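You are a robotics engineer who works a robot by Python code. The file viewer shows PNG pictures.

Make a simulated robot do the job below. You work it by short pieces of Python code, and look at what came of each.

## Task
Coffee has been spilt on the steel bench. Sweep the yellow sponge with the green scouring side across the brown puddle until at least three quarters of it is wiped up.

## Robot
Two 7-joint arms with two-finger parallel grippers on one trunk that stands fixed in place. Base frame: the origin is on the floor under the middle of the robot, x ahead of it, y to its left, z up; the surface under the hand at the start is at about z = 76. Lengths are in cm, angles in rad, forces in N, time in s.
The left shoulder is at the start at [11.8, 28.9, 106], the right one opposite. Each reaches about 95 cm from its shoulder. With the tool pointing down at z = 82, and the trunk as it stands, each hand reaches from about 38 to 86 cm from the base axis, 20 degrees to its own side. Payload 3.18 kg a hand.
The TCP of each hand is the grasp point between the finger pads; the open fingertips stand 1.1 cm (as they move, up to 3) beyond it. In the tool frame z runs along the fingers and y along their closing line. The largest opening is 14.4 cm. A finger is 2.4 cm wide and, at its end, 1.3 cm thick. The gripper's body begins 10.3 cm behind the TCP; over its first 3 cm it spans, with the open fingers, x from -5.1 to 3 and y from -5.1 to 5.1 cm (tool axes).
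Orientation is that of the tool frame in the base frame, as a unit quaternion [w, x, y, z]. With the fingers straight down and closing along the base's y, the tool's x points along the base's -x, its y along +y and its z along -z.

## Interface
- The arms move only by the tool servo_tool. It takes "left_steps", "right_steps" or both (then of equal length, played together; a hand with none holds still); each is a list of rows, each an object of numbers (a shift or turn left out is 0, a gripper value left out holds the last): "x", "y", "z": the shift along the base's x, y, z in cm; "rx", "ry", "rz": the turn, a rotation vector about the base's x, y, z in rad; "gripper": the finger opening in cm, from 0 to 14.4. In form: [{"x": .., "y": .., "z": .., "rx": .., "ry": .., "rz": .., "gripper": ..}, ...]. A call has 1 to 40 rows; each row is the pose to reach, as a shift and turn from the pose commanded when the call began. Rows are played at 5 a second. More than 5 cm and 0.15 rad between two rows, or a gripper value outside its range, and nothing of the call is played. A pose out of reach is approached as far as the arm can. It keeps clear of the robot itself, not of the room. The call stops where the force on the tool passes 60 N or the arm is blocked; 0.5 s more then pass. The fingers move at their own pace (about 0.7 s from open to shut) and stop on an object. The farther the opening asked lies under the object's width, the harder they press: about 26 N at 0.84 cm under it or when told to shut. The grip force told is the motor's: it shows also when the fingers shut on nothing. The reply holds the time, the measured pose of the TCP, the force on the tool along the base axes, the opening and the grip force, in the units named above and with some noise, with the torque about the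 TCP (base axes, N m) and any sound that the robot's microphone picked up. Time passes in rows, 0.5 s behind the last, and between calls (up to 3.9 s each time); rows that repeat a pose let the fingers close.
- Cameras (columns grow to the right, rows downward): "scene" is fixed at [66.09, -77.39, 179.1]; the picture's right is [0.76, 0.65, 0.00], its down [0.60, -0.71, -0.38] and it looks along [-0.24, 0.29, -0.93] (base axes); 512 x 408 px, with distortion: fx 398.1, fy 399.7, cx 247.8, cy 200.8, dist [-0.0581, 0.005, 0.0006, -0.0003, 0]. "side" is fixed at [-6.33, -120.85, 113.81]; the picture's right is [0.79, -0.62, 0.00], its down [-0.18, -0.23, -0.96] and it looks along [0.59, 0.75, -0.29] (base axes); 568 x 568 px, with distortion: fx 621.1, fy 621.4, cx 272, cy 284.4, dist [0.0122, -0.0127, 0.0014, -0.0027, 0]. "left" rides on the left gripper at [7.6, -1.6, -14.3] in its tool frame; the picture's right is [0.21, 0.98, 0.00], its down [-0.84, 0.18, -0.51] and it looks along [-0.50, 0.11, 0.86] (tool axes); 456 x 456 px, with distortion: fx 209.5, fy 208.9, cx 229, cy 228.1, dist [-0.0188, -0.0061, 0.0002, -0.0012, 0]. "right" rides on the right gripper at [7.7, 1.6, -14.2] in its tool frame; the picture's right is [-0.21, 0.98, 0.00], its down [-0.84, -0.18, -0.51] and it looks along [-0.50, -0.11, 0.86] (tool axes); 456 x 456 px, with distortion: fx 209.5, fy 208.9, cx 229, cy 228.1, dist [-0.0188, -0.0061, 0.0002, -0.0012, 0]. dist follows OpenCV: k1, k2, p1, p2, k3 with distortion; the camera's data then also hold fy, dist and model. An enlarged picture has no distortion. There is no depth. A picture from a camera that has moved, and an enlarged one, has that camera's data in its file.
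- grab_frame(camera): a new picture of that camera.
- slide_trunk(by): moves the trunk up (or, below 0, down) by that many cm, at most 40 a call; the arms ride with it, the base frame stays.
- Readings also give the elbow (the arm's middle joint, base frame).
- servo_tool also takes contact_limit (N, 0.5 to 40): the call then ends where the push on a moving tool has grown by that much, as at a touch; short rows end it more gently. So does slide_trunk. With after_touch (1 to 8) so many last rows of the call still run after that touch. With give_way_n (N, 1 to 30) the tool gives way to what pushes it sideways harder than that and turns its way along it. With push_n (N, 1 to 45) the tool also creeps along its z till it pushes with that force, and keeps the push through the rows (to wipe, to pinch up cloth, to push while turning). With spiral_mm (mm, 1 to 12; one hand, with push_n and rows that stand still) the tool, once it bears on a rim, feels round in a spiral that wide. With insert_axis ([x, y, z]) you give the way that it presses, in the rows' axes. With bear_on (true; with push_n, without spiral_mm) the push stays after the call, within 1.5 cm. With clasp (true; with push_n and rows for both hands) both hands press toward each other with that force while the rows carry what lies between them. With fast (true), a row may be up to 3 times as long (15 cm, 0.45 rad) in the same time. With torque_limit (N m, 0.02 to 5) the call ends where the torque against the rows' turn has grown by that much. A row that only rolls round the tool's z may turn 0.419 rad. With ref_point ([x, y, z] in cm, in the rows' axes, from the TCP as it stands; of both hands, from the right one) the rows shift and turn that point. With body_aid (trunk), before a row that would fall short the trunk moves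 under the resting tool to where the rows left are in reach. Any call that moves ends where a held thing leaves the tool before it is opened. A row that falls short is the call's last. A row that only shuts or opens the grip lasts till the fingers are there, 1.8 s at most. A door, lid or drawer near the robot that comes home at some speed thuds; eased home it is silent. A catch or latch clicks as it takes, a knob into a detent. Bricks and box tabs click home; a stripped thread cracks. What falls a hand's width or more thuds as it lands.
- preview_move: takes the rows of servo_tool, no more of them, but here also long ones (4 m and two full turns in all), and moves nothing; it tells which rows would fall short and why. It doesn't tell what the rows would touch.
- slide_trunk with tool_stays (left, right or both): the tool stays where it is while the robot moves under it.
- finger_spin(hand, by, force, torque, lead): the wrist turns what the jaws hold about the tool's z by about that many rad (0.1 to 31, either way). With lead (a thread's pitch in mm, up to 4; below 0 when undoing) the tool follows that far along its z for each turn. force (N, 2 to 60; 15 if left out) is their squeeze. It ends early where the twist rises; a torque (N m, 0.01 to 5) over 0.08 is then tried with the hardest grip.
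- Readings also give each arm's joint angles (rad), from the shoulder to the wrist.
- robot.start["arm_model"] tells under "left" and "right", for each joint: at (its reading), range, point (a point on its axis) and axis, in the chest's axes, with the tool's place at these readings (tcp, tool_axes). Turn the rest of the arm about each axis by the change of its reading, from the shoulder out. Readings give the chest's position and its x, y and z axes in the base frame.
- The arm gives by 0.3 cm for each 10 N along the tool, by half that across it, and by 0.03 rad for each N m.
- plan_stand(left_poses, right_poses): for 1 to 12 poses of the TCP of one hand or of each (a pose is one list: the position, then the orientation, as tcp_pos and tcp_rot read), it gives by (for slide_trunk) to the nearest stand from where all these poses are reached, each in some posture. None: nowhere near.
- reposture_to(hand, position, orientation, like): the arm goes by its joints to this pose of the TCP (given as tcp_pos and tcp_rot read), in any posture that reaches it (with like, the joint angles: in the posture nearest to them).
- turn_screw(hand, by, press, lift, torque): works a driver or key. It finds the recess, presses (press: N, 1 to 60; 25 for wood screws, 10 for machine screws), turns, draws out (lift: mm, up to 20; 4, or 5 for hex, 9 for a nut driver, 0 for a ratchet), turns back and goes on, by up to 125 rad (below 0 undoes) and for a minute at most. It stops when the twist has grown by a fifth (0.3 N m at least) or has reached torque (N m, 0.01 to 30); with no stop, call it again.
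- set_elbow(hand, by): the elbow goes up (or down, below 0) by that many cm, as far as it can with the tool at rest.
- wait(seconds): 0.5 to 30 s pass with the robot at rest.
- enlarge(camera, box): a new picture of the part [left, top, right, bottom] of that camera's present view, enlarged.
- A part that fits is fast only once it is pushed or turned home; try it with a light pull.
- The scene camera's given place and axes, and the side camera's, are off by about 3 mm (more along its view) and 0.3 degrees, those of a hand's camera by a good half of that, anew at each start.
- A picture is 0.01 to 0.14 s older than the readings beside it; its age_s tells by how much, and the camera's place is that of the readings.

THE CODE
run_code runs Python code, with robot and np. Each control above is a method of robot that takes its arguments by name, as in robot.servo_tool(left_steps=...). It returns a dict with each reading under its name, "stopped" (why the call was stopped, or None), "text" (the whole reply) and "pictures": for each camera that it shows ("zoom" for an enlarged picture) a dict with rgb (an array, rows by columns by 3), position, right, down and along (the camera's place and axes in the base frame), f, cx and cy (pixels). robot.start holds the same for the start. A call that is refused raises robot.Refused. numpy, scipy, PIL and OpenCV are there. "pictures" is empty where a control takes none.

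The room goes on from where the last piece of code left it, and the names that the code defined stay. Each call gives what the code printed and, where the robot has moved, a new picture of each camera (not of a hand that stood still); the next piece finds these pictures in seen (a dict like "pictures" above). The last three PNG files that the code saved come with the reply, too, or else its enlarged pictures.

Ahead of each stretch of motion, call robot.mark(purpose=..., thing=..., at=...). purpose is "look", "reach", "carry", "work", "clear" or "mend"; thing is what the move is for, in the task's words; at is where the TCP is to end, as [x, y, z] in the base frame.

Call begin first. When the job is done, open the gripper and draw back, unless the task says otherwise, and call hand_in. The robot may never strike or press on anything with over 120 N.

Request:
begin()

```text
The code runs in /workdir/runs/start0.
t: 0.0
left_tcp_pos: [49.41, -3.87, 107.83]
left_tcp_rot: [0.0, -0.001, 1.0, 0.001]
left_contact_force: [0.1, -1.0, -0.5]
left_moment: [0.02, 0.04, -0.02]
left_gripper_width: 14.39
left_gripper_force: 0.1
left_joint angles: [2.485, 0.075, -1.518, 1.45, -1.74, 2.135, -2.442]
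left_elbow: [42.39, 28.29, 126.34]
right_tcp_pos: [12.4, -60.24, 99.86]
right_tcp_rot: [-0.001, 0.001, 1.0, 0.0]
right_contact_force: [-0.2, -0.5, 0.4]
right_moment: [0.03, 0.01, 0.0]
right_gripper_width: 14.34
right_gripper_force: 0.1
right_joint angles: [2.224, 0.408, 0.977, 2.225, 0.3, 2.159, -0.375]
right_elbow: [41.85, -45.74, 117.83]
trunk travel left (down, up): [-14.6, 22.4]
chest position: [9.98, -0.04, 106.59]
chest axes: [[0.9443, 0.0002, -0.3292], [-0.0002, 1.0, 0.0], [0.3292, 0.0001, 0.9443]]
at 0 s; pictures: scene, right, left, side
```

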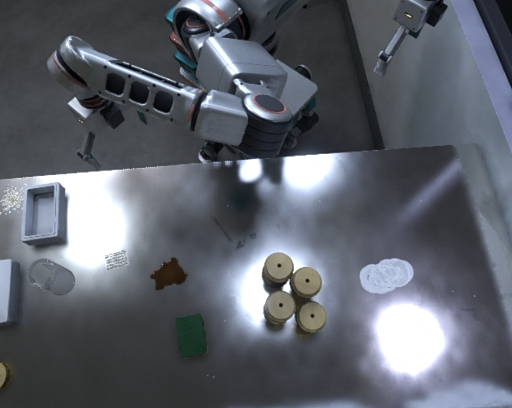

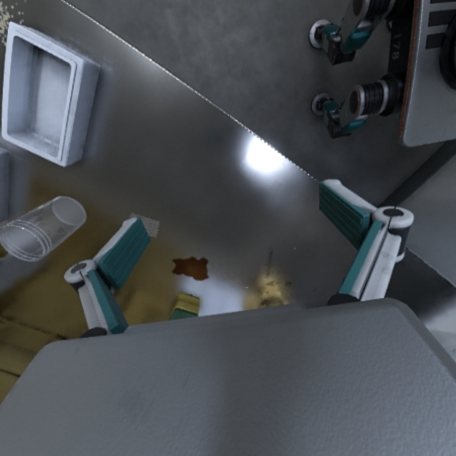

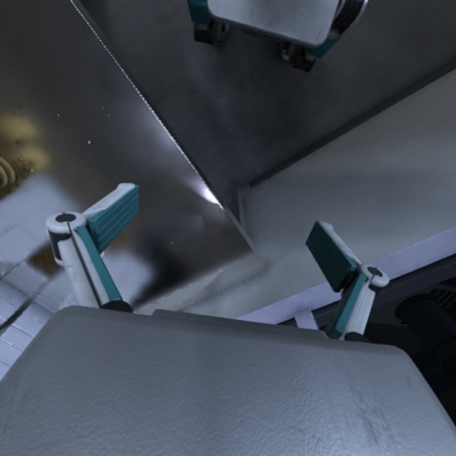

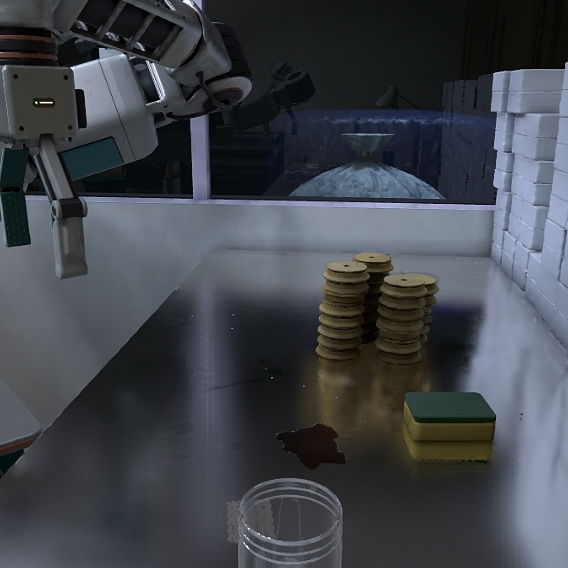

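```python
from PIL import Image
import cv2
print(robot.start.keys())
for k,v in robot.start['pictures'].items():
    print(k,{a:(b if a!='rgb' else b.shape) for a,b in v.items()})
z1=robot.enlarge(camera='scene',box=[130,240,250,380])
z2=robot.enlarge(camera='side',box=[380,370,520,490])
z3=robot.enlarge(camera='side',box=[250,390,370,500])
for z in (z1,z2,z3):
    v=z['pictures']['zoom']; print({a:(b if a!='rgb' else b.shape) for a,b in v.items()})
print(z1['text'])
print(robot.start['arm_model'])
```

```text
dict_keys(['stopped', 'text', 't', 'left_tcp_pos', 'left_tcp_rot', 'left_contact_force', 'left_moment', 'left_gripper_width', 'left_gripper_force', 'left_joint angles', 'left_elbow', 'right_tcp_pos', 'right_tcp_rot', 'right_contact_force', 'right_moment', 'right_gripper_width', 'right_gripper_force', 'right_joint angles', 'right_elbow', 'trunk travel left (down, up)', 'chest position', 'chest axes', 'pictures', 'arm_model'])
scene {'position': array([ 66.09, -77.39, 179.1 ]), 'right': array([0.762 , 0.6475, 0.    ]), 'down': array([ 0.5996, -0.7056, -0.3777]), 'along': array([-0.2446,  0.2878, -0.9259]), 'f': 398.1, 'cx': 247.8, 'cy': 200.8, 'fy': 399.7, 'dist': array([-0.0581,  0.005 ,  0.0006, -0.0003,  0.    ]), 'model': 'radial', 'age_s': 0.029, 'rgb': (408, 512, 3)}
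right {'position': array([  4.73, -58.62, 114.02]), 'right': array([0.2092, 0.9779, 0.0016]), 'down': array([ 0.8422, -0.1811,  0.5079]), 'along': array([ 0.497 , -0.105 , -0.8614]), 'f': 209.5, 'cx': 229.0, 'cy': 228.1, 'fy': 208.9, 'dist': array([-0.0188, -0.0061,  0.0002, -0.0012,  0.    ]), 'model': 'radial', 'age_s': 0.049, 'rgb': (456, 456, 3)}
left {'position': array([ 41.67,  -5.35, 122.04]), 'right': array([-2.109e-01,  9.776e-01, -4.000e-04]), 'down': array([0.8425, 0.182 , 0.5069]), 'along': array([ 0.4957,  0.1066, -0.862 ]), 'f': 209.5, 'cx': 229.0, 'cy': 228.1, 'fy': 208.9, 'dist': array([-0.0188, -0.0061,  0.0002, -0.0012,  0.    ]), 'model': 'radial', 'age_s': 0.051, 'rgb': (456, 456, 3)}
side {'position': array([  -6.33, -120.85,  113.81]), 'right': array([ 0.7876, -0.6161,  0.    ]), 'down': array([-0.1772, -0.2265, -0.9578]), 'along': array([ 0.5901,  0.7544, -0.2875]), 'f': 621.1, 'cx': 272.0, 'cy': 284.4, 'fy': 621.4, 'dist': array([ 0.0122, -0.0127,  0.0014, -0.0027,  0.    ]), 'model': 'radial', 'age_s': 0.034, 'rgb': (568, 568, 3)}
{'position': array([ 66.09, -77.39, 179.1 ]), 'right': array([0.762 , 0.6475, 0.    ]), 'down': array([ 0.5996, -0.7056, -0.3777]), 'along': array([-0.2446,  0.2878, -0.9259]), 'f': 1146.1, 'cx': 425.0, 'cy': -112.5, 'age_s': 0.029, 'rgb': (410, 512, 3)}
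{'position': array([  -6.33, -120.85,  113.81]), 'right': array([ 0.7876, -0.6161,  0.    ]), 'down': array([-0.1772, -0.2265, -0.9578]), 'along': array([ 0.5901,  0.7544, -0.2875]), 'f': 2515.4, 'cx': -437.8, 'cy': -304.4, 'age_s': 0.034, 'rgb': (568, 568, 3)}
{'position': array([  -6.33, -120.85,  113.81]), 'right': array([ 0.7876, -0.6161,  0.    ]), 'down': array([-0.1772, -0.2265, -0.9578]), 'along': array([ 0.5901,  0.7544, -0.2875]), 'f': 2939.6, 'cx': 103.6, 'cy': -474.3, 'age_s': 0.034, 'rgb': (568, 568, 3)}
2.88 times; it has an f, cx and cy of its own
{'left': {'at': [2.48552, 0.07592, -1.51774, 1.45054, -1.7394, 2.13384, -2.44172], 'range': [[-1.15192, 2.96706], [-0.40143, 2.56563], [-2.56563, 2.56563], [0.03491, 2.51327], [-2.86234, 2.86234], [-2.86234, 2.86234], [-3.00197, 3.00197]], 'point': [[2.0, 21.56, 0.0], [2.0, 28.86, 0.0], [8.64, 29.68, 8.63], [24.15, 28.5, 29.05], [26.87, 18.58, 33.47], [28.63, -3.8, 37.73], [30.44, -3.8, 32.54]], 'axis': [[0.0, -1.0, 0.0], [-0.7924, 0.0, 0.61], [-0.6083, -0.0758, -0.7901], [0.7937, -0.0529, -0.606], [-0.077, 0.9794, -0.1864], [0.3612, 0.6637, 0.655], [-0.329, 0.0007, 0.9444]], 'slides': [False, False, False, False, False, False, False], 'tcp': [36.89, -3.82, 14.03], 'tool_axes': [[-0.9443, -0.0018, -0.329], [-0.0015, 1.0, -0.0012], [0.329, -0.0007, -0.9444]]}, 'right': {'at': [2.22285, 0.40788, 0.97721, 2.22582, 0.30089, 2.1595, -0.37612], 'range': [[-1.15192, 2.96706], [-0.40143, 2.56563], [-2.56563, 2.56563], [0.03491, 2.51327], [-2.86234, 2.86234], [-2.86234, 2.86234], [-3.00197, 3.00197]], 'point': [[2.0, -21.56, 0.0], [2.0, -28.86, 0.0], [9.97, -33.19, 6.08], [26.68, -45.68, 21.04], [17.45, -52.0, 21.33], [-3.59, -60.27, 18.02], [-1.78, -60.27, 12.83]], 'axis': [[0.0, -1.0, 0.0], [0.6068, 0.0, -0.7949], [0.7297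, -0.3966, 0.557], [0.3267, -0.5134, -0.7935], [-0.9209, -0.3619, -0.1449], [-0.1358, -0.8054, -0.577], [0.3291, 0.0, -0.9443]], 'slides': [False, False, False, False, False, False, False], 'tcp': [4.67, -60.27, -5.68], 'tool_axes': [[-0.9443, 0.0001, -0.3291], [0.0001, 1.0, 0.0001], [0.3291, 0.0, -0.9443]]}}
at 0 s; pictures: 002_zoom.png, 003_zoom.png, 004_zoom.png
```

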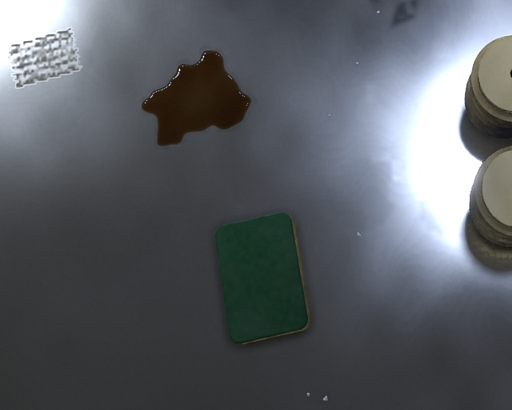

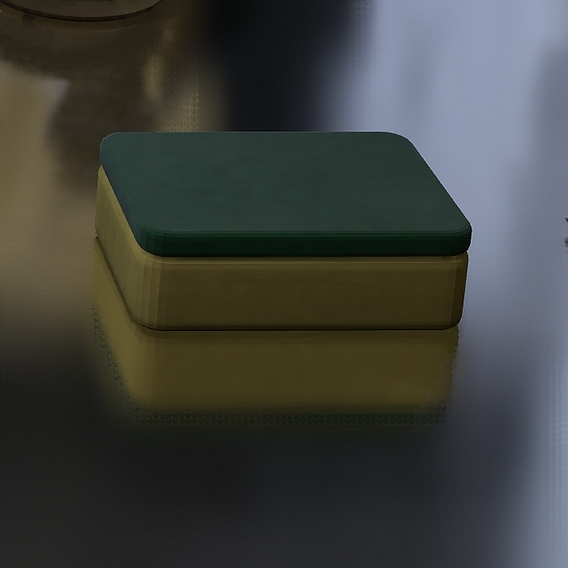

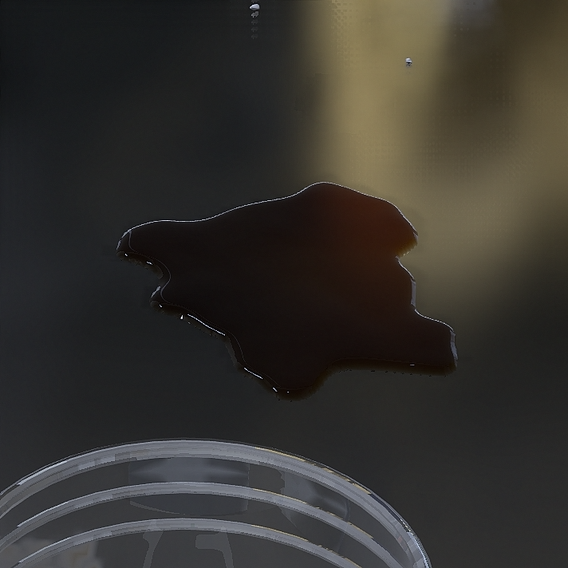

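```python
def ray(c,u,v):
    if 'dist' in c:
        K=np.array([[c['f'],0,c['cx']],[0,c['fy'],c['cy']],[0,0,1]])
        x,y=cv2.undistortPoints(np.array([[[u,v]]],float),K,np.array(c['dist']))[0,0]
    else:
        x,y=(u-c['cx'])/c['f'],(v-c['cy'])/c['f']
    d=c['right']*x+c['down']*y+c['along']
    return np.array(c['position'],float),d/np.linalg.norm(d)
def onz(c,u,v,z):
    p,d=ray(c,u,v); return p+d*(z-p[2])/d[2]
def tri(*obs):
    A=np.zeros((3,3));b=np.zeros(3);R=[ray(*o) for o in obs]
    for p,d in R:
        M=np.eye(3)-np.outer(d,d);A+=M;b+=M@p
    X=np.linalg.solve(A,b)
    return X.round(2),[round(float(np.linalg.norm(np.cross(X-p,d))),2) for p,d in R]
def proj(c,X):
    X=np.atleast_2d(X)-c['position']
    P=np.stack([X@c['right'],X@c['down'],X@c['along']],1)
    K=np.array([[c['f'],0,c['cx']],[0,c.get('fy',c['f']),c['cy']],[0,0,1]])
    return cv2.projectPoints(P,np.zeros(3),np.zeros(3),K,np.array(c.get('dist',np.zeros(5)),float))[0][:,0]
A,B,C=[z['pictures']['zoom'] for z in (z1,z2,z3)]
S=robot.start['pictures']
# puddle
print('puddle tips')
print(tri((A,210,51),(C,117,245)))
print(tri((A,142,106),(C,290,398)))
print(tri((A,162,145),(C,455,372)))
print(tri((A,250,101),(C,322,183)))
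print('sponge corners')
print(tri((A,217,228),(B,142,234)))
print(tri((A,233,342),(B,468,232)))
print(tri((A,307,327),(B,400,133)))
print(tri((A,290,214),(B,103,134)))
z4=robot.enlarge(camera='scene',box=[160,305,225,370]);D=z4['pictures']['zoom']
z5=robot.enlarge(camera='scene',box=[135,240,200,305]);E=z5['pictures']['zoom']
z6=robot.enlarge(camera='right',box=[140,235,240,335]);F=z6['pictures']['zoom']
```

```text
puddle tips
(array([ 34.  , -70.26,  75.67]), [0.28, 0.28])
(array([ 32.93, -77.89,  75.71]), [0.24, 0.24])
(array([ 36.78, -79.21,  75.54]), [0.2, 0.2])
(array([ 40.02, -71.2 ,  75.72]), [0.3, 0.3])
sponge corners
(array([ 46.11, -80.94,  78.71]), [0.31, 0.31])
(array([ 53.41, -86.54,  78.75]), [0.26, 0.26])
(array([ 57.21, -81.77,  78.78]), [0.3, 0.3])
(array([ 50.04, -76.14,  78.72]), [0.28, 0.28])
at 0 s; pictures: 005_zoom.png, 006_zoom.png, 007_zoom.png
```

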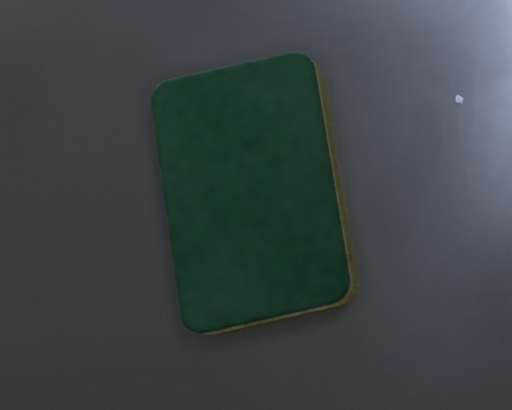

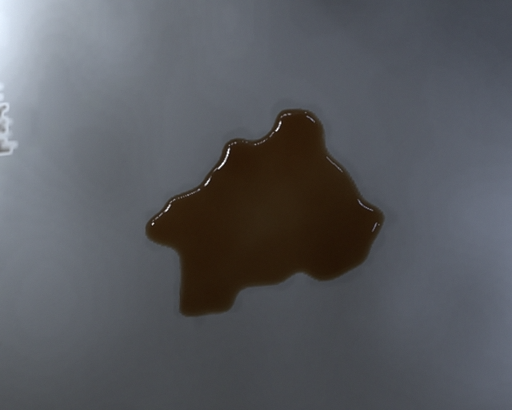

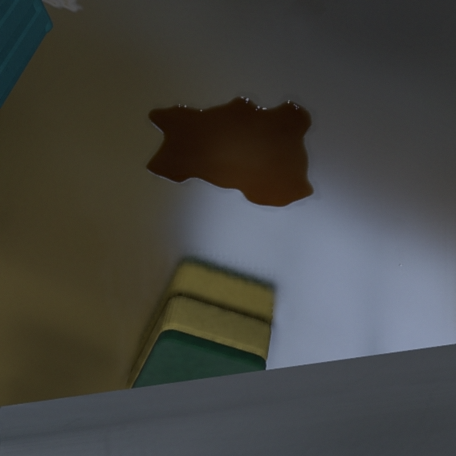

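```python
def green(c):
    r=c['rgb'].astype(int); return ((r[...,1]-r[...,0])>15)&((r[...,1]-r[...,2])>5)
def brown(c):
    r=c['rgb'].astype(int); return ((r[...,0]-r[...,2])>14)&(r[...,0]>r[...,1]+5)&(r[...,0]<130)
def outline(c,m,z):
    cs,_=cv2.findContours(m.astype(np.uint8),cv2.RETR_EXTERNAL,cv2.CHAIN_APPROX_NONE)
    k=max(cs,key=cv2.contourArea)[:,0]
    return np.array([onz(c,u,v,z) for u,v in k])
so=outline(D,green(D),78.7)
print('sponge',cv2.minAreaRect(so[:,:2].astype(np.float32)))
po=outline(E,brown(E),75.7)
print('puddle',cv2.minAreaRect(po[:,:2].astype(np.float32)),cv2.contourArea(po[:,:2].astype(np.float32)),po.min(0),po.max(0))
print('right cam tips')
print(tri((E,146,230),(F,149,115),(C,290,398)))
print(tri((E,183,315),(F,147,167),(C,455,372)))
print(tri((E,384,217),(F,314,192),(C,322,183)))
print(tri((E,146,230),(F,149,115)),tri((E,183,315),(F,147,167)),tri((E,384,217),(F,314,192)))
sc=S['scene'];sd=S['side']
print('spools',tri((sc,279,264),(sd,347,266)),tri((sc,281,305),(sd,406,279)),tri((sc,307,279),(sd,373,257)))
print('jar top',tri((sc,43,273),(sd,291,501)),'jar base',onz(sc,61,281,75.7))
print('patch',onz(sc,117,259,75.7))
print('tray',[onz(sc,*p,75.7).round(1) for p in [(66,187),(66,242)]])
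print('edge',[onz(sc,*p,75.7).round(1) for p in [(0,180),(200,164),(455,146)]])
print('sponge bottom (side)',onz(B,160,330,75.7),onz(B,445,329,75.7),onz(B,97,237,75.7))
print('sponge top (side)',onz(B,160,232,78.7),onz(B,450,232,78.7))
# top view map
xs=np.arange(-10,90,0.125);ys=np.arange(-20,-120,-0.125)
X,Y=np.meshgrid(xs,ys)
uv=proj(sc,np.stack([X.ravel(),Y.ravel(),np.full(X.size,75.7)],1)).reshape(*X.shape,2).astype(np.float32)
m=cv2.remap(sc['rgb'],uv[...,0],uv[...,1],cv2.INTER_CUBIC)
for x in range(0,90,10):
    cv2.line(m,((x+10)*8,0),((x+10)*8,799),(255,255,0),1);cv2.putText(m,str(x),((x+10)*8+2,12),0,0.4,(255,0,0))
for y in range(-30,-120,-10):
    cv2.line(m,(0,(-20-y)*8),(799,(-20-y)*8),(255,255,0),1);cv2.putText(m,str(y),(2,(-20-y)*8-2),0,0.4,(255,0,0))
Image.fromarray(m).save('map.png')
```

```text
sponge ((51.7264404296875, -81.60387420654297), (6.488976001739502, 9.461922645568848), 52.5007209777832)
puddle ((36.4276123046875, -74.73221588134766), (8.934825897216797, 7.398460388183594), 71.16284942626953) 47.44024660201103 [ 32.90300469 -79.50819443  75.7       ] [ 40.82108568 -70.07968592  75.7       ]
right cam tips
(array([ 32.81, -78.  ,  75.71]), [0.27, 0.18, 0.26])
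(array([ 36.46, -79.47,  75.57]), [0.27, 0.28, 0.28])
(array([ 39.98, -71.13,  75.58]), [0.27, 0.17, 0.28])
(array([ 32.93, -78.18,  75.37]), [0.09, 0.09]) (array([ 36.54, -79.66,  75.11]), [0.09, 0.09]) (array([ 40.12, -71.27,  75.21]), [0.02, 0.02])
spools (array([ 57.97, -56.84,  89.68]), [0.05, 0.05]) (array([ 63.95, -63.38,  88.06]), [0.03, 0.03]) (array([ 64.98, -55.5 ,  89.73]), [0.11, 0.11])
jar top (array([ 16.95, -93.7 ,  87.85]), [0.34, 0.34]) jar base [ 16.03596407 -94.30889917  75.7       ]
patch [ 23.00794147 -80.5380753   75.7       ]
tray [array([ -3.9, -75.9,  75.7]), array([  8.8, -86.5,  75.7])]
edge [array([-20.9, -87.3,  75.7]), array([ 20.7, -45.5,  75.7]), array([75. ,  9. , 75.7])]
sponge bottom (side) [ 46.44041073 -81.17025287  75.7       ] [ 52.91611    -86.16709496  75.7       ] [ 49.20881398 -76.48608768  75.7       ]
sponge top (side) [ 46.46848137 -80.88973224  78.7       ] [ 52.95162141 -85.96116771  78.7       ]
at 0 s; pictures: map.png
```

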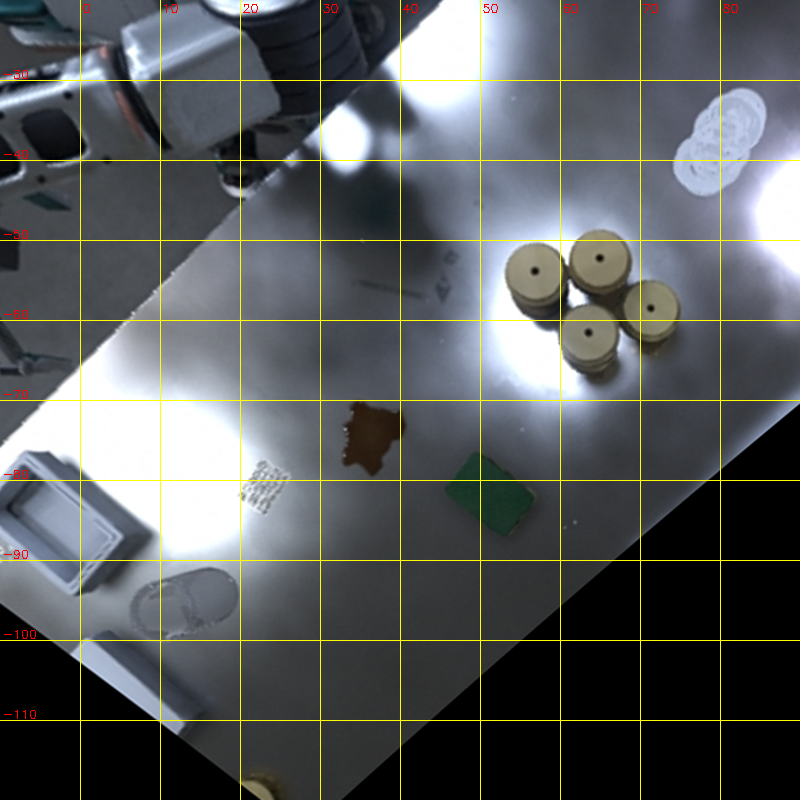

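```python
from scipy.spatial.transform import Rotation as Ro
ang=np.radians(52.5)
eu=np.array([np.cos(ang),np.sin(ang),0]); ev=np.array([np.sin(ang),-np.cos(ang),0])
print('puddle u',(po@eu).min(),(po@eu).max(),'v',(po@ev).min(),(po@ev).max())
print('sponge u',(so@eu).min(),(so@eu).max(),'v',(so@ev).min(),(so@ev).max())
for n,p in dict(jar=[16.5,-94,0],patch=[23,-80.5,0],sp1=[58,-56.8,0],sp2=[64,-63.4,0]).items(): print(n,np.dot(p,eu),np.dot(p,ev))
p0=np.array(robot.start['right_tcp_pos'])
rz=ang-np.pi/2
def row(p,rz=0,g=None,base=None):
    d=np.array(p)-base
    r=dict(x=float(d[0]),y=float(d[1]),z=float(d[2]),rz=float(rz))
    if g is not None:r['gripper']=float(g)
    return r
pv=robot.preview_move(right_steps=[row(p,rz,base=p0) for p in ([51.7,-81.5,88],[51.7,-81.5,79],[51.7,-81.5,82],[42,-67.5,82],[42,-67.5,79],[31,-82,79])])
print(pv['text'])
z7=robot.enlarge(camera='side',box=[0,120,170,290]);G=z7['pictures']['zoom']
print(proj(G,p0),proj(G,p0+[0,-7.2,-1.1]),proj(G,p0+[0,7.2,-1.1]))
print(proj(S['right'],[p0+[a,b,-1.1] for a in(-1.2,1.2) for b in (-7.2,7.2)]))
```

```text
puddle u -41.82829291941501 -32.12593526449983 v 69.93774180590282 77.77341982497241
sponge u -36.49614201223069 -30.007157683522784 v 85.98364909897988 95.44557029007188
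jar -64.53065040873221 70.31390444162513
patch -49.86343102624386 67.25242186190042
sp1 -9.754306846036357 80.59214290458696
sp2 -11.337870317906185 89.37008837779194
every row is in reach
[[134.47873122 423.27124351]] [[229.11871778 511.91179537]] [[ 62.63362833 416.12695749]]
[[140.76183968 219.61937404]
 [318.54542603 184.50072413]
 [152.08514706 242.96703657]
 [318.49945606 212.29336457]]
at 0 s; pictures: scene, side, 009_zoom.png
```

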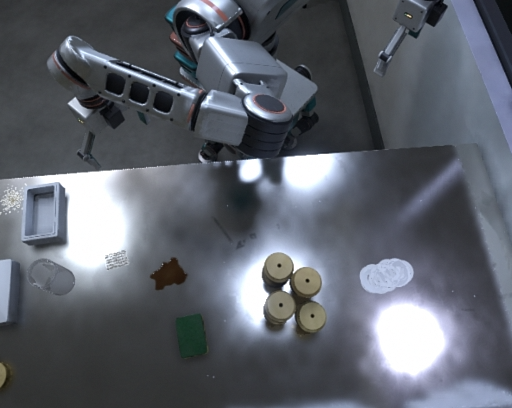

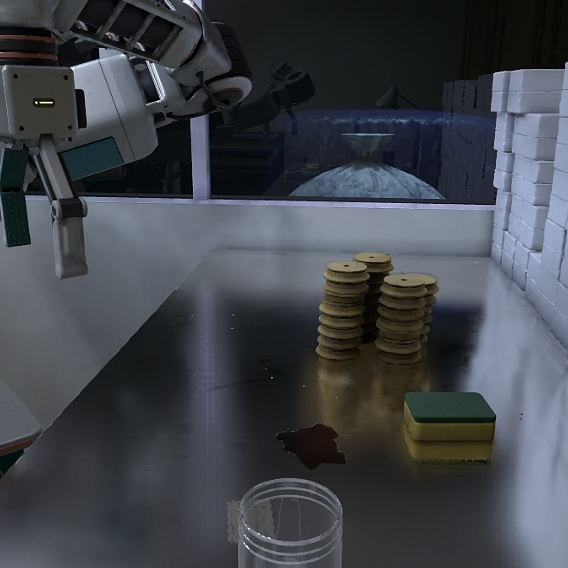

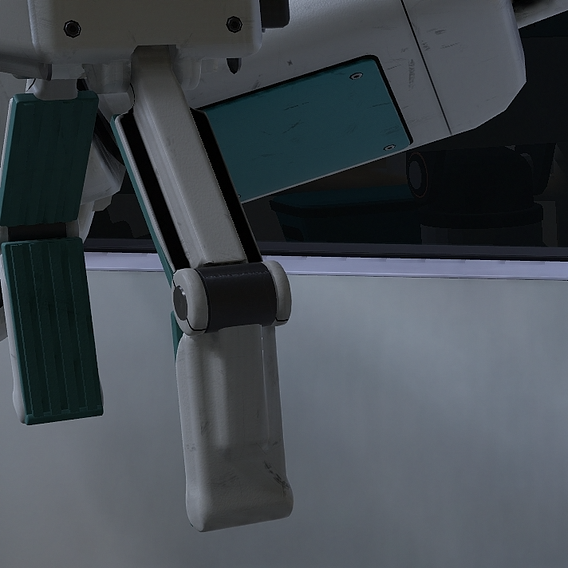

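```python
def ss(t): return t*t*(3-2*t)
def show(r):
    print('stopped',r['stopped'],'t',r['t'])
    for k in r:
        if k.startswith('right_') or k.startswith('chest p'): print(' ',k,r[k])
cmd=p0.copy()
tgt=np.array([51.7,-81.5,85.5])
N=17
rows=[]
for i in range(1,N+1):
    s=ss(i/N)
    p=cmd+(tgt-cmd)*s
    p[2]=cmd[2]+(tgt[2]-cmd[2])*s**1.6
    rows.append(row(p,rz*s,14.4+(9.0-14.4)*min(1,i/13),base=cmd))
robot.mark(purpose='reach',thing='yellow sponge with the green scouring side',at=[51.7,-81.5,79.2])
r=robot.servo_tool(right_steps=rows);show(r);cmd=tgt.copy()
z=robot.enlarge(camera='side',box=[360,300,540,480]);H=z['pictures']['zoom']
```

```text
stopped None t 4.0
  right_tcp_pos [51.69, -81.47, 85.5]
  right_tcp_rot [-0.002, 0.322, 0.947, 0.001]
  right_contact_force [0.2, 0.6, 0.0]
  right_moment [-0.04, -0.04, 0.02]
  right_gripper_width 9.01
  right_gripper_force 0.1
  right_joint angles [1.712, 0.572, 1.1, 0.852, 1.182, 2.395, 1.585]
  right_elbow [40.75, -50.78, 101.96]
  chest position [9.83, 0.04, 106.82]
at 4 s; pictures: scene, right, side, 012_zoom.png
```

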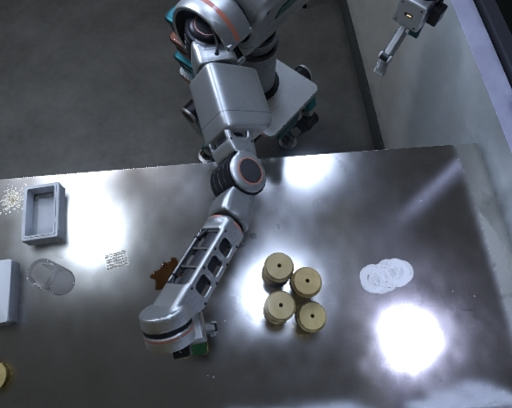

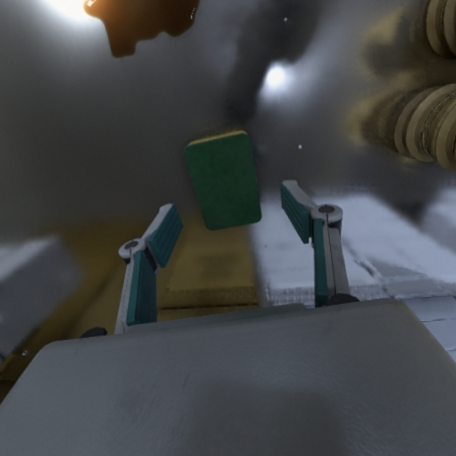

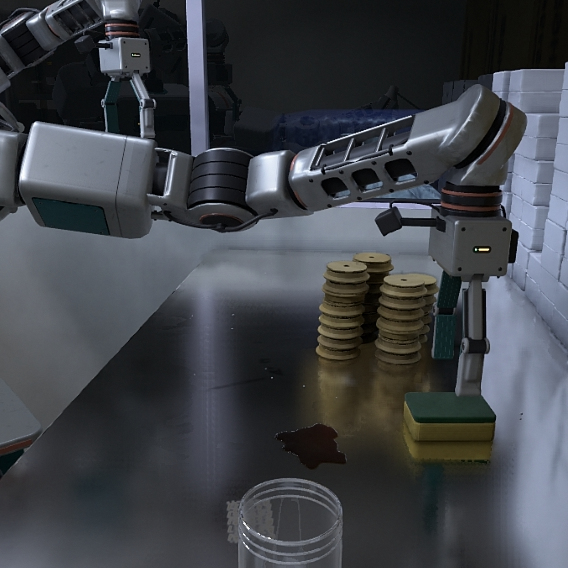

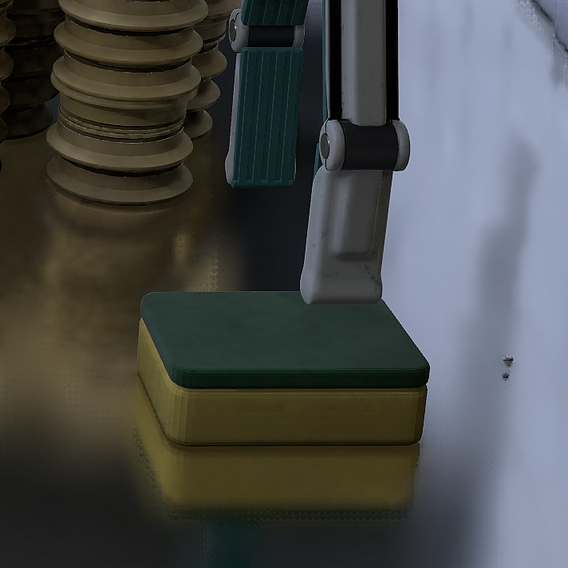

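```python
def onu(c,u,v,U):
    p,d=ray(c,u,v); return p+d*(U-p@eu)/(d@eu)
def uvz(p): return np.array([p@eu,p@ev,p[2]]).round(2)
tcp=np.array(r['right_tcp_pos']);print('tcp',uvz(tcp))
print('far tip',uvz(onu(H,263,186,tcp@eu+4.5)),'near tip',uvz(onu(H,343,303,tcp@eu-5.6)))
print('sponge near bottom',uvz(onu(H,300,445,-36.5)),'near top',uvz(onu(H,300,371,-36.5)))
# start check
def ony(c,u,v,Y):
    p,d=ray(c,u,v); return p+d*(Y-p[1])/d[1]
print('start tips',ony(G,65,420,p0[1]+7.2)-p0,ony(G,245,523,p0[1]-8.3)-p0)
Z=robot.enlarge(camera='right',box=[150,110,310,270])['pictures']['zoom']
for zt in (78.2,78.7):
    o=outline(Z,green(Z)&(Z['rgb'][...,1].astype(int)-Z['rgb'][...,2]>6),zt)
    print(zt,cv2.minAreaRect(o[:,:2].astype(np.float32)))
Rt=Ro.from_quat(np.roll(r['right_tcp_rot'],-1)).as_matrix()
for e in (2,2.5,3):
    print(e,proj(Z,[tcp+Rt@np.array([1.2,b,e]) for b in (-4.5,4.5)]+[tcp+Rt@np.array([-1.2,b,e]) for b in (-4.5,4.5)]).round(0).tolist())
```

```text
tcp [-33.17  90.6   85.5 ]
far tip [-28.67  90.53  82.79] near tip [-38.77  90.52  82.81]
sponge near bottom [-36.5   90.28  75.92] near top [-36.5   90.03  78.95]
start tips [ 0.06048335  7.2        -1.2311364 ] [ 7.42470279e-03 -8.30000000e+00 -1.15824443e+00]
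78.2 ((51.160194396972656, -81.57540893554688), (6.625411033630371, 9.76196575164795), 52.226539611816406)
78.7 ((51.05320739746094, -81.43553924560547), (6.47031831741333, 9.533454895019531), 52.22645950317383)
2 [[72.0, 283.0], [374.0, 223.0], [98.0, 349.0], [381.0, 297.0]]
2.5 [[76.0, 276.0], [371.0, 217.0], [100.0, 341.0], [377.0, 290.0]]
3 [[79.0, 269.0], [367.0, 211.0], [103.0, 333.0], [374.0, 283.0]]
at 4 s; pictures: 014_zoom.png
```

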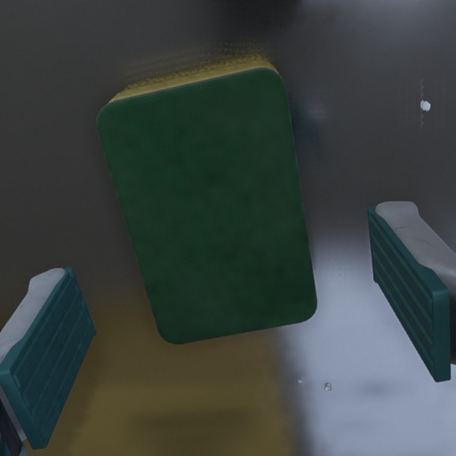

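```python
home=np.array([51.25,-81.48,79.75])
N=6
rows=[]
for i in range(1,N+1):
    p=cmd+(home-cmd)*ss(min(1,i/3)); p[2]=cmd[2]+(home[2]-cmd[2])*ss(i/N)
    rows.append(row(p,0,9.0,base=cmd))
rows+=[row(home,0,5.6,base=cmd)]
robot.mark(purpose='reach',thing='yellow sponge with the green scouring side',at=home.tolist())
r=robot.servo_tool(right_steps=rows);show(r);cmd=home.copy();print(r['text'])
H=robot.enlarge(camera='side',box=[380,350,520,490])['pictures']['zoom']
```

```text
stopped None t 6.2
  right_tcp_pos [51.47, -81.52, 79.57]
  right_tcp_rot [-0.001, 0.32, 0.947, -0.001]
  right_contact_force [-0.1, 0.5, 0.0]
  right_moment [-0.02, 0.03, -0.04]
  right_gripper_width 5.78
  right_gripper_force 3.9
  right_joint angles [1.588, 0.552, 1.155, 0.885, 1.326, 2.292, 1.656]
  right_elbow [40.27, -50.74, 98.24]
  chest position [9.83, 0.04, 106.82]
t: 6.2
left_tcp_pos: [49.41, -3.87, 107.84]
left_tcp_rot: [0.0, -0.001, 1.0, 0.001]
left_contact_force: [-0.1, -0.5, -0.2]
left_moment: [0.04, -0.04, -0.01]
left_gripper_width: 14.39
left_gripper_force: 0.1
left_joint angles: [2.482, 0.077, -1.518, 1.45, -1.74, 2.133, -2.442]
left_elbow: [42.39, 28.29, 126.34]
right_tcp_pos: [51.47, -81.52, 79.57]
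right_tcp_rot: [-0.001, 0.32, 0.947, -0.001]
right_contact_force: [-0.1, 0.5, 0.0]
right_moment: [-0.02, 0.03, -0.04]
right_gripper_width: 5.78
right_gripper_force: 3.9
right_joint angles: [1.588, 0.552, 1.155, 0.885, 1.326, 2.292, 1.656]
right_elbow: [40.27, -50.74, 98.24]
right joints allow a turn about the tool's z of: [1.396, -5.411]
trunk travel left (down, up): [-14.6, 22.4]
chest position: [9.83, 0.04, 106.82]
chest axes: [[0.9451, 0.0, -0.3269], [0.0, 1.0, 0.0], [0.3269, 0.0, 0.9451]]
at 6 s; pictures: scene, right, side, 016_zoom.png
```

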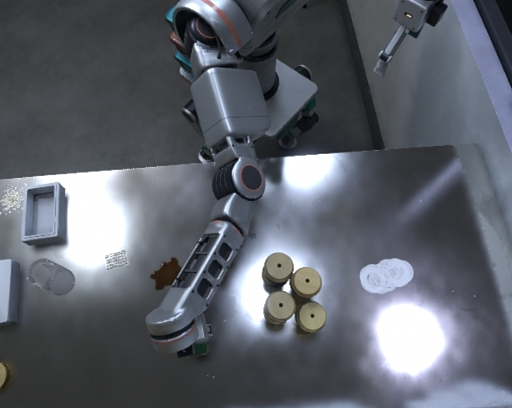

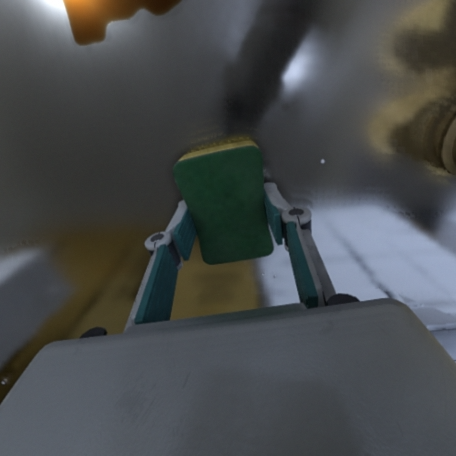

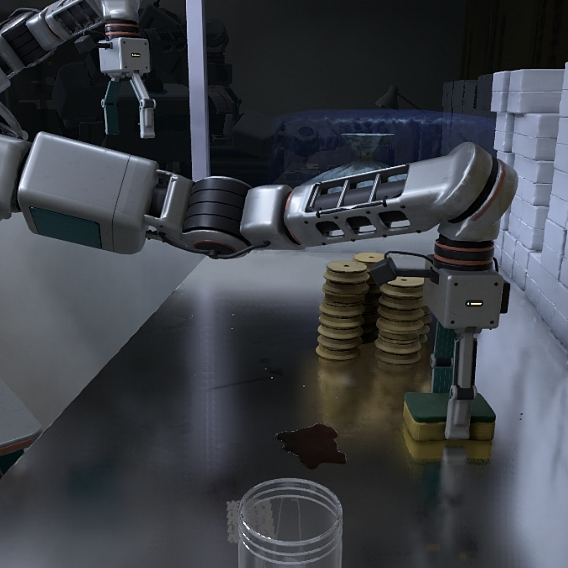

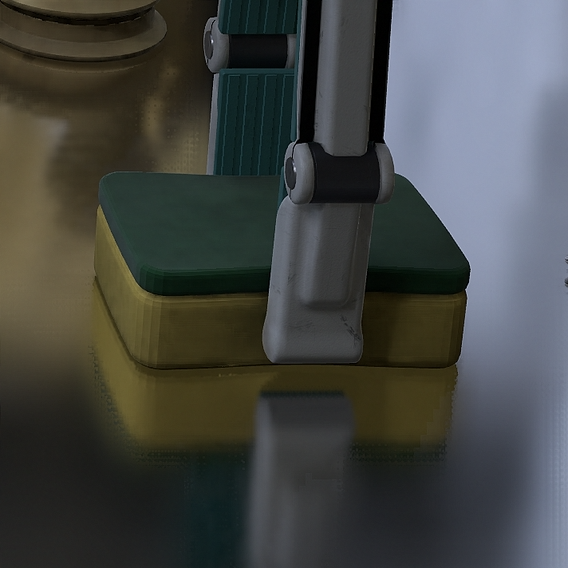

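```python
tcp=np.array(r['right_tcp_pos']);print('tcp',uvz(tcp))
print('near tip',uvz(onu(H,313,363,tcp@eu-2.89-1.1)),'refl',uvz(onu(H,305,394,tcp@eu-2.89-0.3)))
c=seen['right']
rr=c['rgb'].astype(int);m=(rr[...,0]-rr[...,2]>14)&(rr[...,0]>rr[...,1]+8);m[80:]=0
o=outline(c,m,75.8);print('hand cam puddle u',(o@eu).min(),(o@eu).max(),'v max',(o@ev).max())
import matplotlib; 
```

```text
tcp [-33.34  90.46  79.57]
near tip [-37.33  90.21  76.64] refl [-36.53  90.35  75.16]
hand cam puddle u -40.894609096337604 -33.496772084157904 v max 77.14666506227286
Traceback (most recent call last):
  File "code8", line 7, in <module>
    import matplotlib;
    ^^^^^^^^^^^^^^^^^
ModuleNotFoundError: No module named 'matplotlib'
at 6 s; pictures: none, as the robot has not moved
```

```python
im=np.full((600,600,3),255,np.uint8)
def pl(o,col):
    pts=np.stack([(o@eu+45)*40,(o@ev-66)*40],1).astype(np.int32);cv2.polylines(im,[pts],True,col,1)
pl(po,(255,0,0));pl(o,(0,0,255))
Image.fromarray(im).save('cmp.png')
P=robot.enlarge(camera='scene',box=[85,230,155,290])['pictures']['zoom']
Image.fromarray(P['rgb']).save('patch.png')
```

```text
at 6 s; pictures: cmp.png, patch.png
```

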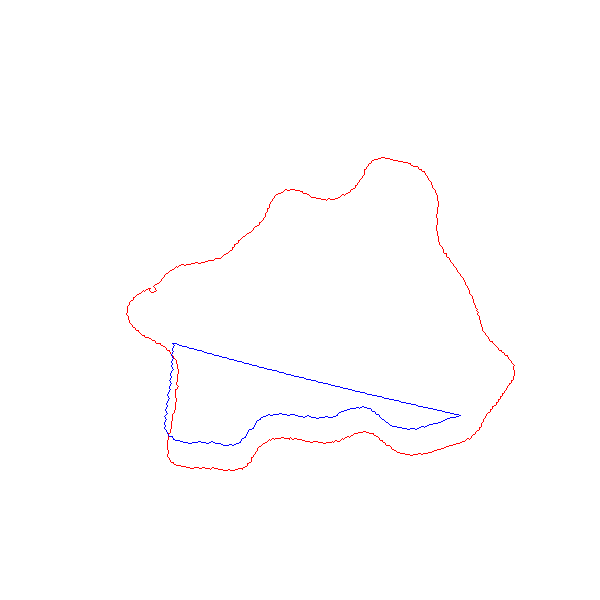

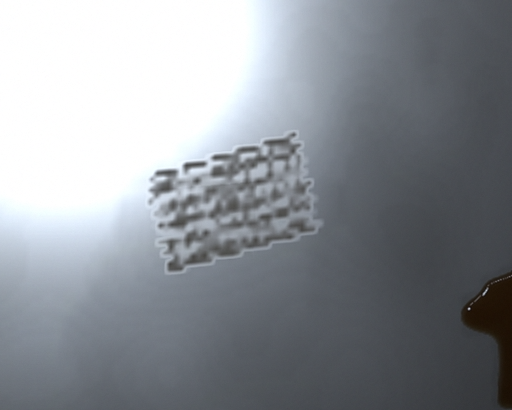

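```python
def W(u,v,z): return eu*u+ev*v+np.array([0,0,z])
start=W(-27.6,73.55,79.95)
robot.mark(purpose='carry',thing='yellow sponge with the green scouring side',at=start.round(2).tolist())
G_=4.5
rows=[row(cmd,0,G_,base=cmd)]
N=11
for i in range(1,N+1):
    t=i/N
    s=ss(np.clip((t-0.08)/0.84,0,1))
    p=cmd+(start-cmd)*s; p[2]+=2.8*np.sin(np.pi*t)**0.9 if i<N else 0
    rows.append(row(p,0,G_,base=cmd))
r=robot.servo_tool(right_steps=rows);show(r);cmd=start.copy()
print(uvz(np.array(r['right_tcp_pos'])))
H=robot.enlarge(camera='side',box=[230,330,380,480])['pictures']['zoom']
```

```text
stopped None t 9.6
  right_tcp_pos [41.67, -66.65, 79.91]
  right_tcp_rot [-0.001, 0.32, 0.947, -0.001]
  right_contact_force [0.4, 0.6, 0.2]
  right_moment [-0.02, 0.02, 0.0]
  right_gripper_width 4.64
  right_gripper_force 6.9
  right_joint angles [1.593, 0.073, 1.347, 1.808, 0.923, 2.389, 1.084]
  right_elbow [46.11, -34.71, 95.68]
  chest position [9.84, 0.05, 106.82]
[-27.51  73.63  79.91]
at 10 s; pictures: scene, right, side, 020_zoom.png
```

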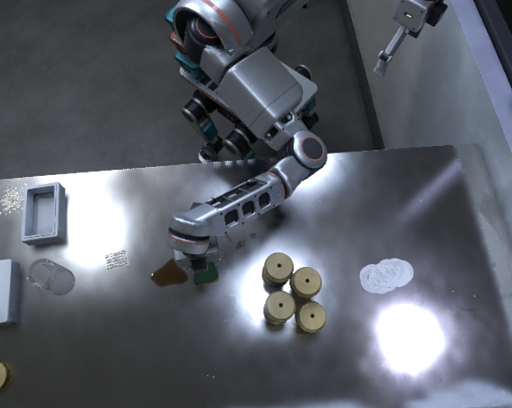

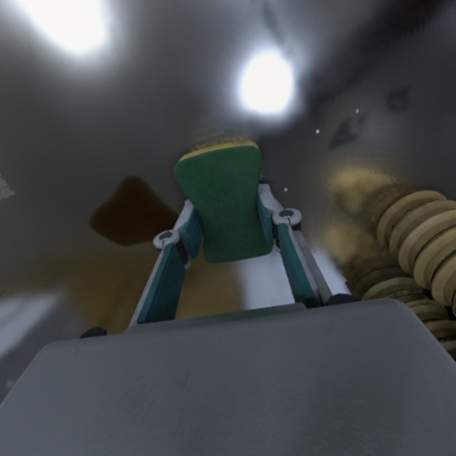

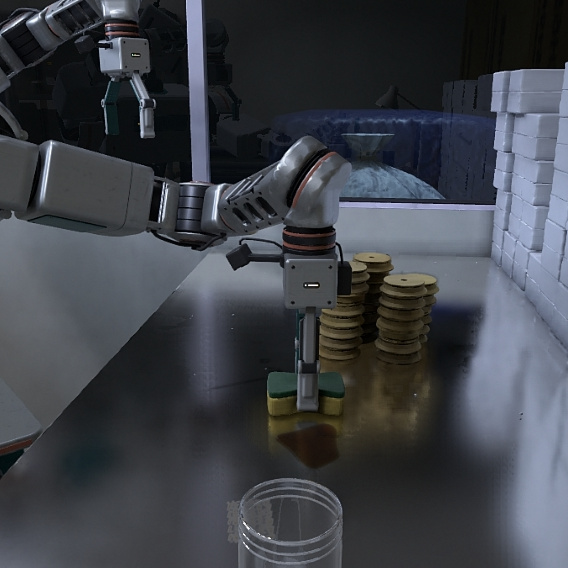

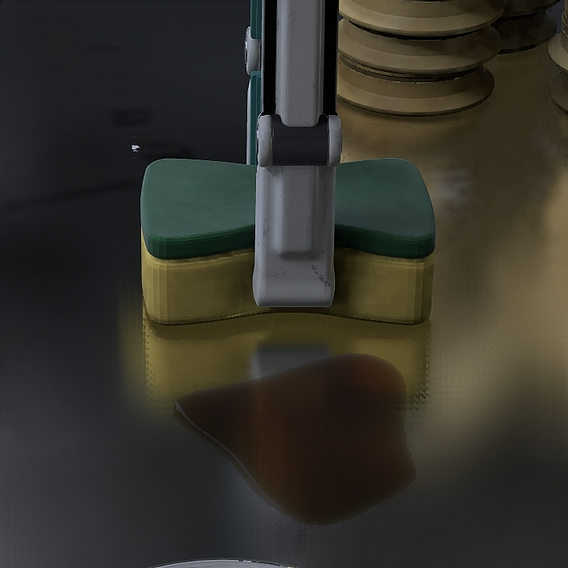

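```python
end=W(-46.5,73.55,cmd[2])
robot.mark(purpose='work',thing='brown puddle of coffee',at=end.round(2).tolist())
def trap(N,k=3):
    w=np.minimum(np.minimum(np.arange(1,N+1),np.arange(N,0,-1)),k).astype(float);return np.cumsum(w)/w.sum()
rows=[row(cmd,0,G_,base=cmd)]*2+[row(cmd+(end-cmd)*s,0,G_,base=cmd) for s in trap(26,4)]
r=robot.servo_tool(right_steps=rows,push_n=5);print(r['text'])
print(uvz(np.array(r['right_tcp_pos'])))
H=robot.enlarge(camera='side',box=[230,370,390,530])['pictures']['zoom']
E2=robot.enlarge(camera='scene',box=[110,225,230,320])['pictures']['zoom']
```

```text
t: 15.6
left_tcp_pos: [49.41, -3.82, 107.84]
left_tcp_rot: [0.0, -0.001, 1.0, 0.0]
left_contact_force: [0.4, 0.1, -0.3]
left_moment: [0.03, 0.0, -0.01]
left_gripper_width: 14.39
left_gripper_force: 0.0
left_joint angles: [2.482, 0.077, -1.518, 1.45, -1.74, 2.133, -2.442]
left_elbow: [42.39, 28.29, 126.34]
right_tcp_pos: [30.29, -81.59, 79.37]
right_tcp_rot: [-0.001, 0.321, 0.947, 0.001]
right_contact_force: [0.8, 3.0, 4.3]
right_moment: [0.1, -0.05, 0.0]
right_gripper_width: 4.69
right_gripper_force: 7.1
right_joint angles: [1.557, 0.545, 1.44, 1.477, 1.04, 2.339, 0.974]
right_elbow: [39.74, -50.27, 96.43]
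right joints allow a turn about the tool's z of: [2.269, -5.061]
trunk travel left (down, up): [-14.6, 22.4]
chest position: [9.83, 0.09, 106.82]
chest axes: [[0.9451, -0.0002, -0.3269], [0.0, 1.0, -0.0005], [0.3269, 0.0005, 0.9451]]
[-46.29  73.7   79.37]
at 16 s; pictures: scene, right, side, 023_zoom.png, 024_zoom.png
```

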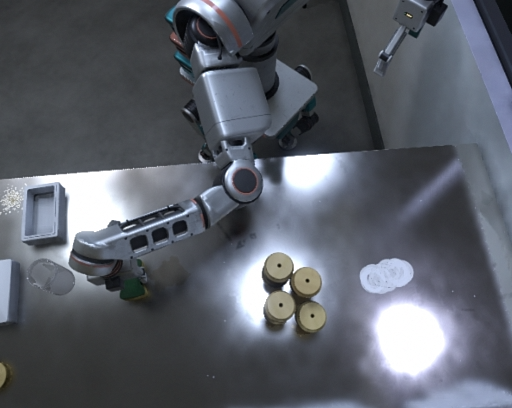

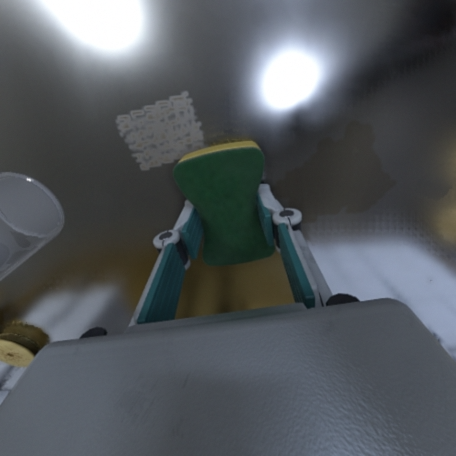

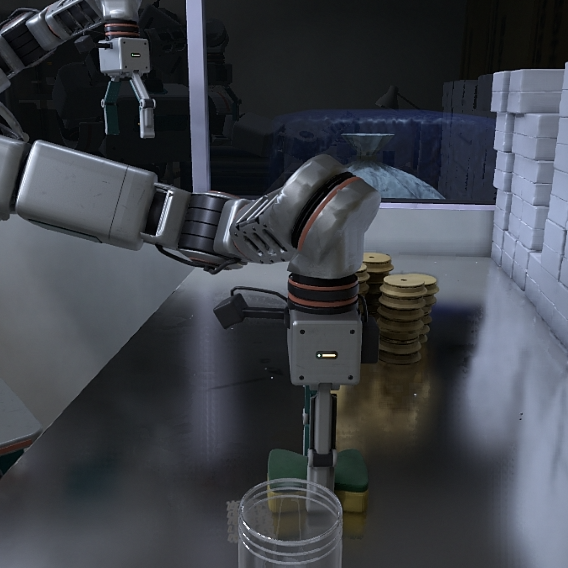

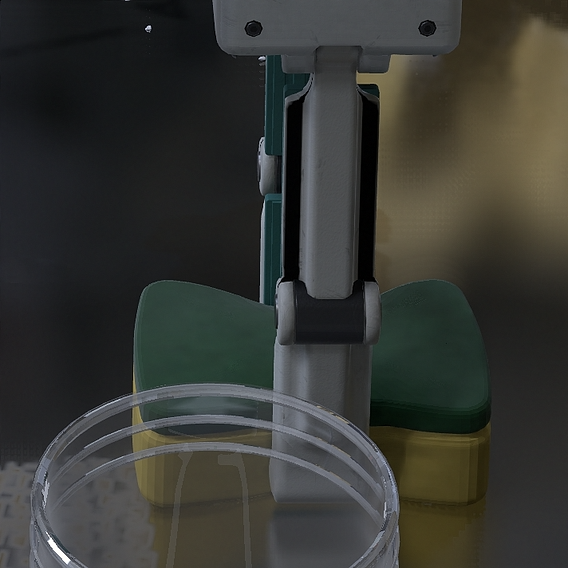

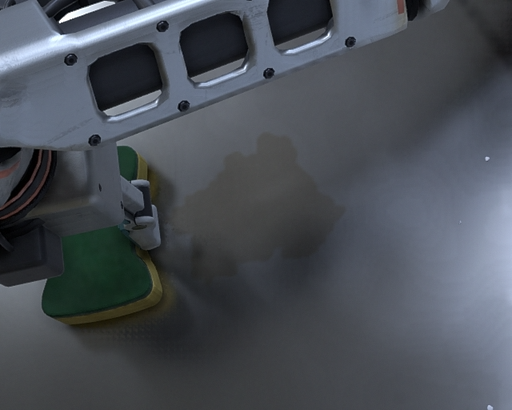

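```python
cmd=W(-46.5,73.55,79.3)
end=W(-27.6,73.55,cmd[2])
robot.mark(purpose='work',thing='brown puddle of coffee',at=end.round(2).tolist())
rows=[row(cmd+(end-cmd)*s,0,G_,base=cmd) for s in trap(24,4)]
r=robot.servo_tool(right_steps=rows,push_n=5);show(r);cmd=end.copy()
print(uvz(np.array(r['right_tcp_pos'])))
H=robot.enlarge(camera='side',box=[230,360,390,520])['pictures']['zoom']
E3=robot.enlarge(camera='scene',box=[110,225,230,320])['pictures']['zoom']
```

```text
stopped None t 20.9
  right_tcp_pos [41.56, -66.8, 79.37]
  right_tcp_rot [0.0, 0.321, 0.947, -0.002]
  right_contact_force [-1.6, -2.4, 5.0]
  right_moment [-0.02, 0.04, -0.03]
  right_gripper_width 4.69
  right_gripper_force 7.9
  right_joint angles [1.566, 0.073, 1.34, 1.808, 0.935, 2.405, 1.082]
  right_elbow [46.07, -34.55, 94.8]
  chest position [9.81, 0.07, 106.82]
[-27.7   73.64  79.37]
at 21 s; pictures: scene, right, side, 027_zoom.png, 028_zoom.png
```

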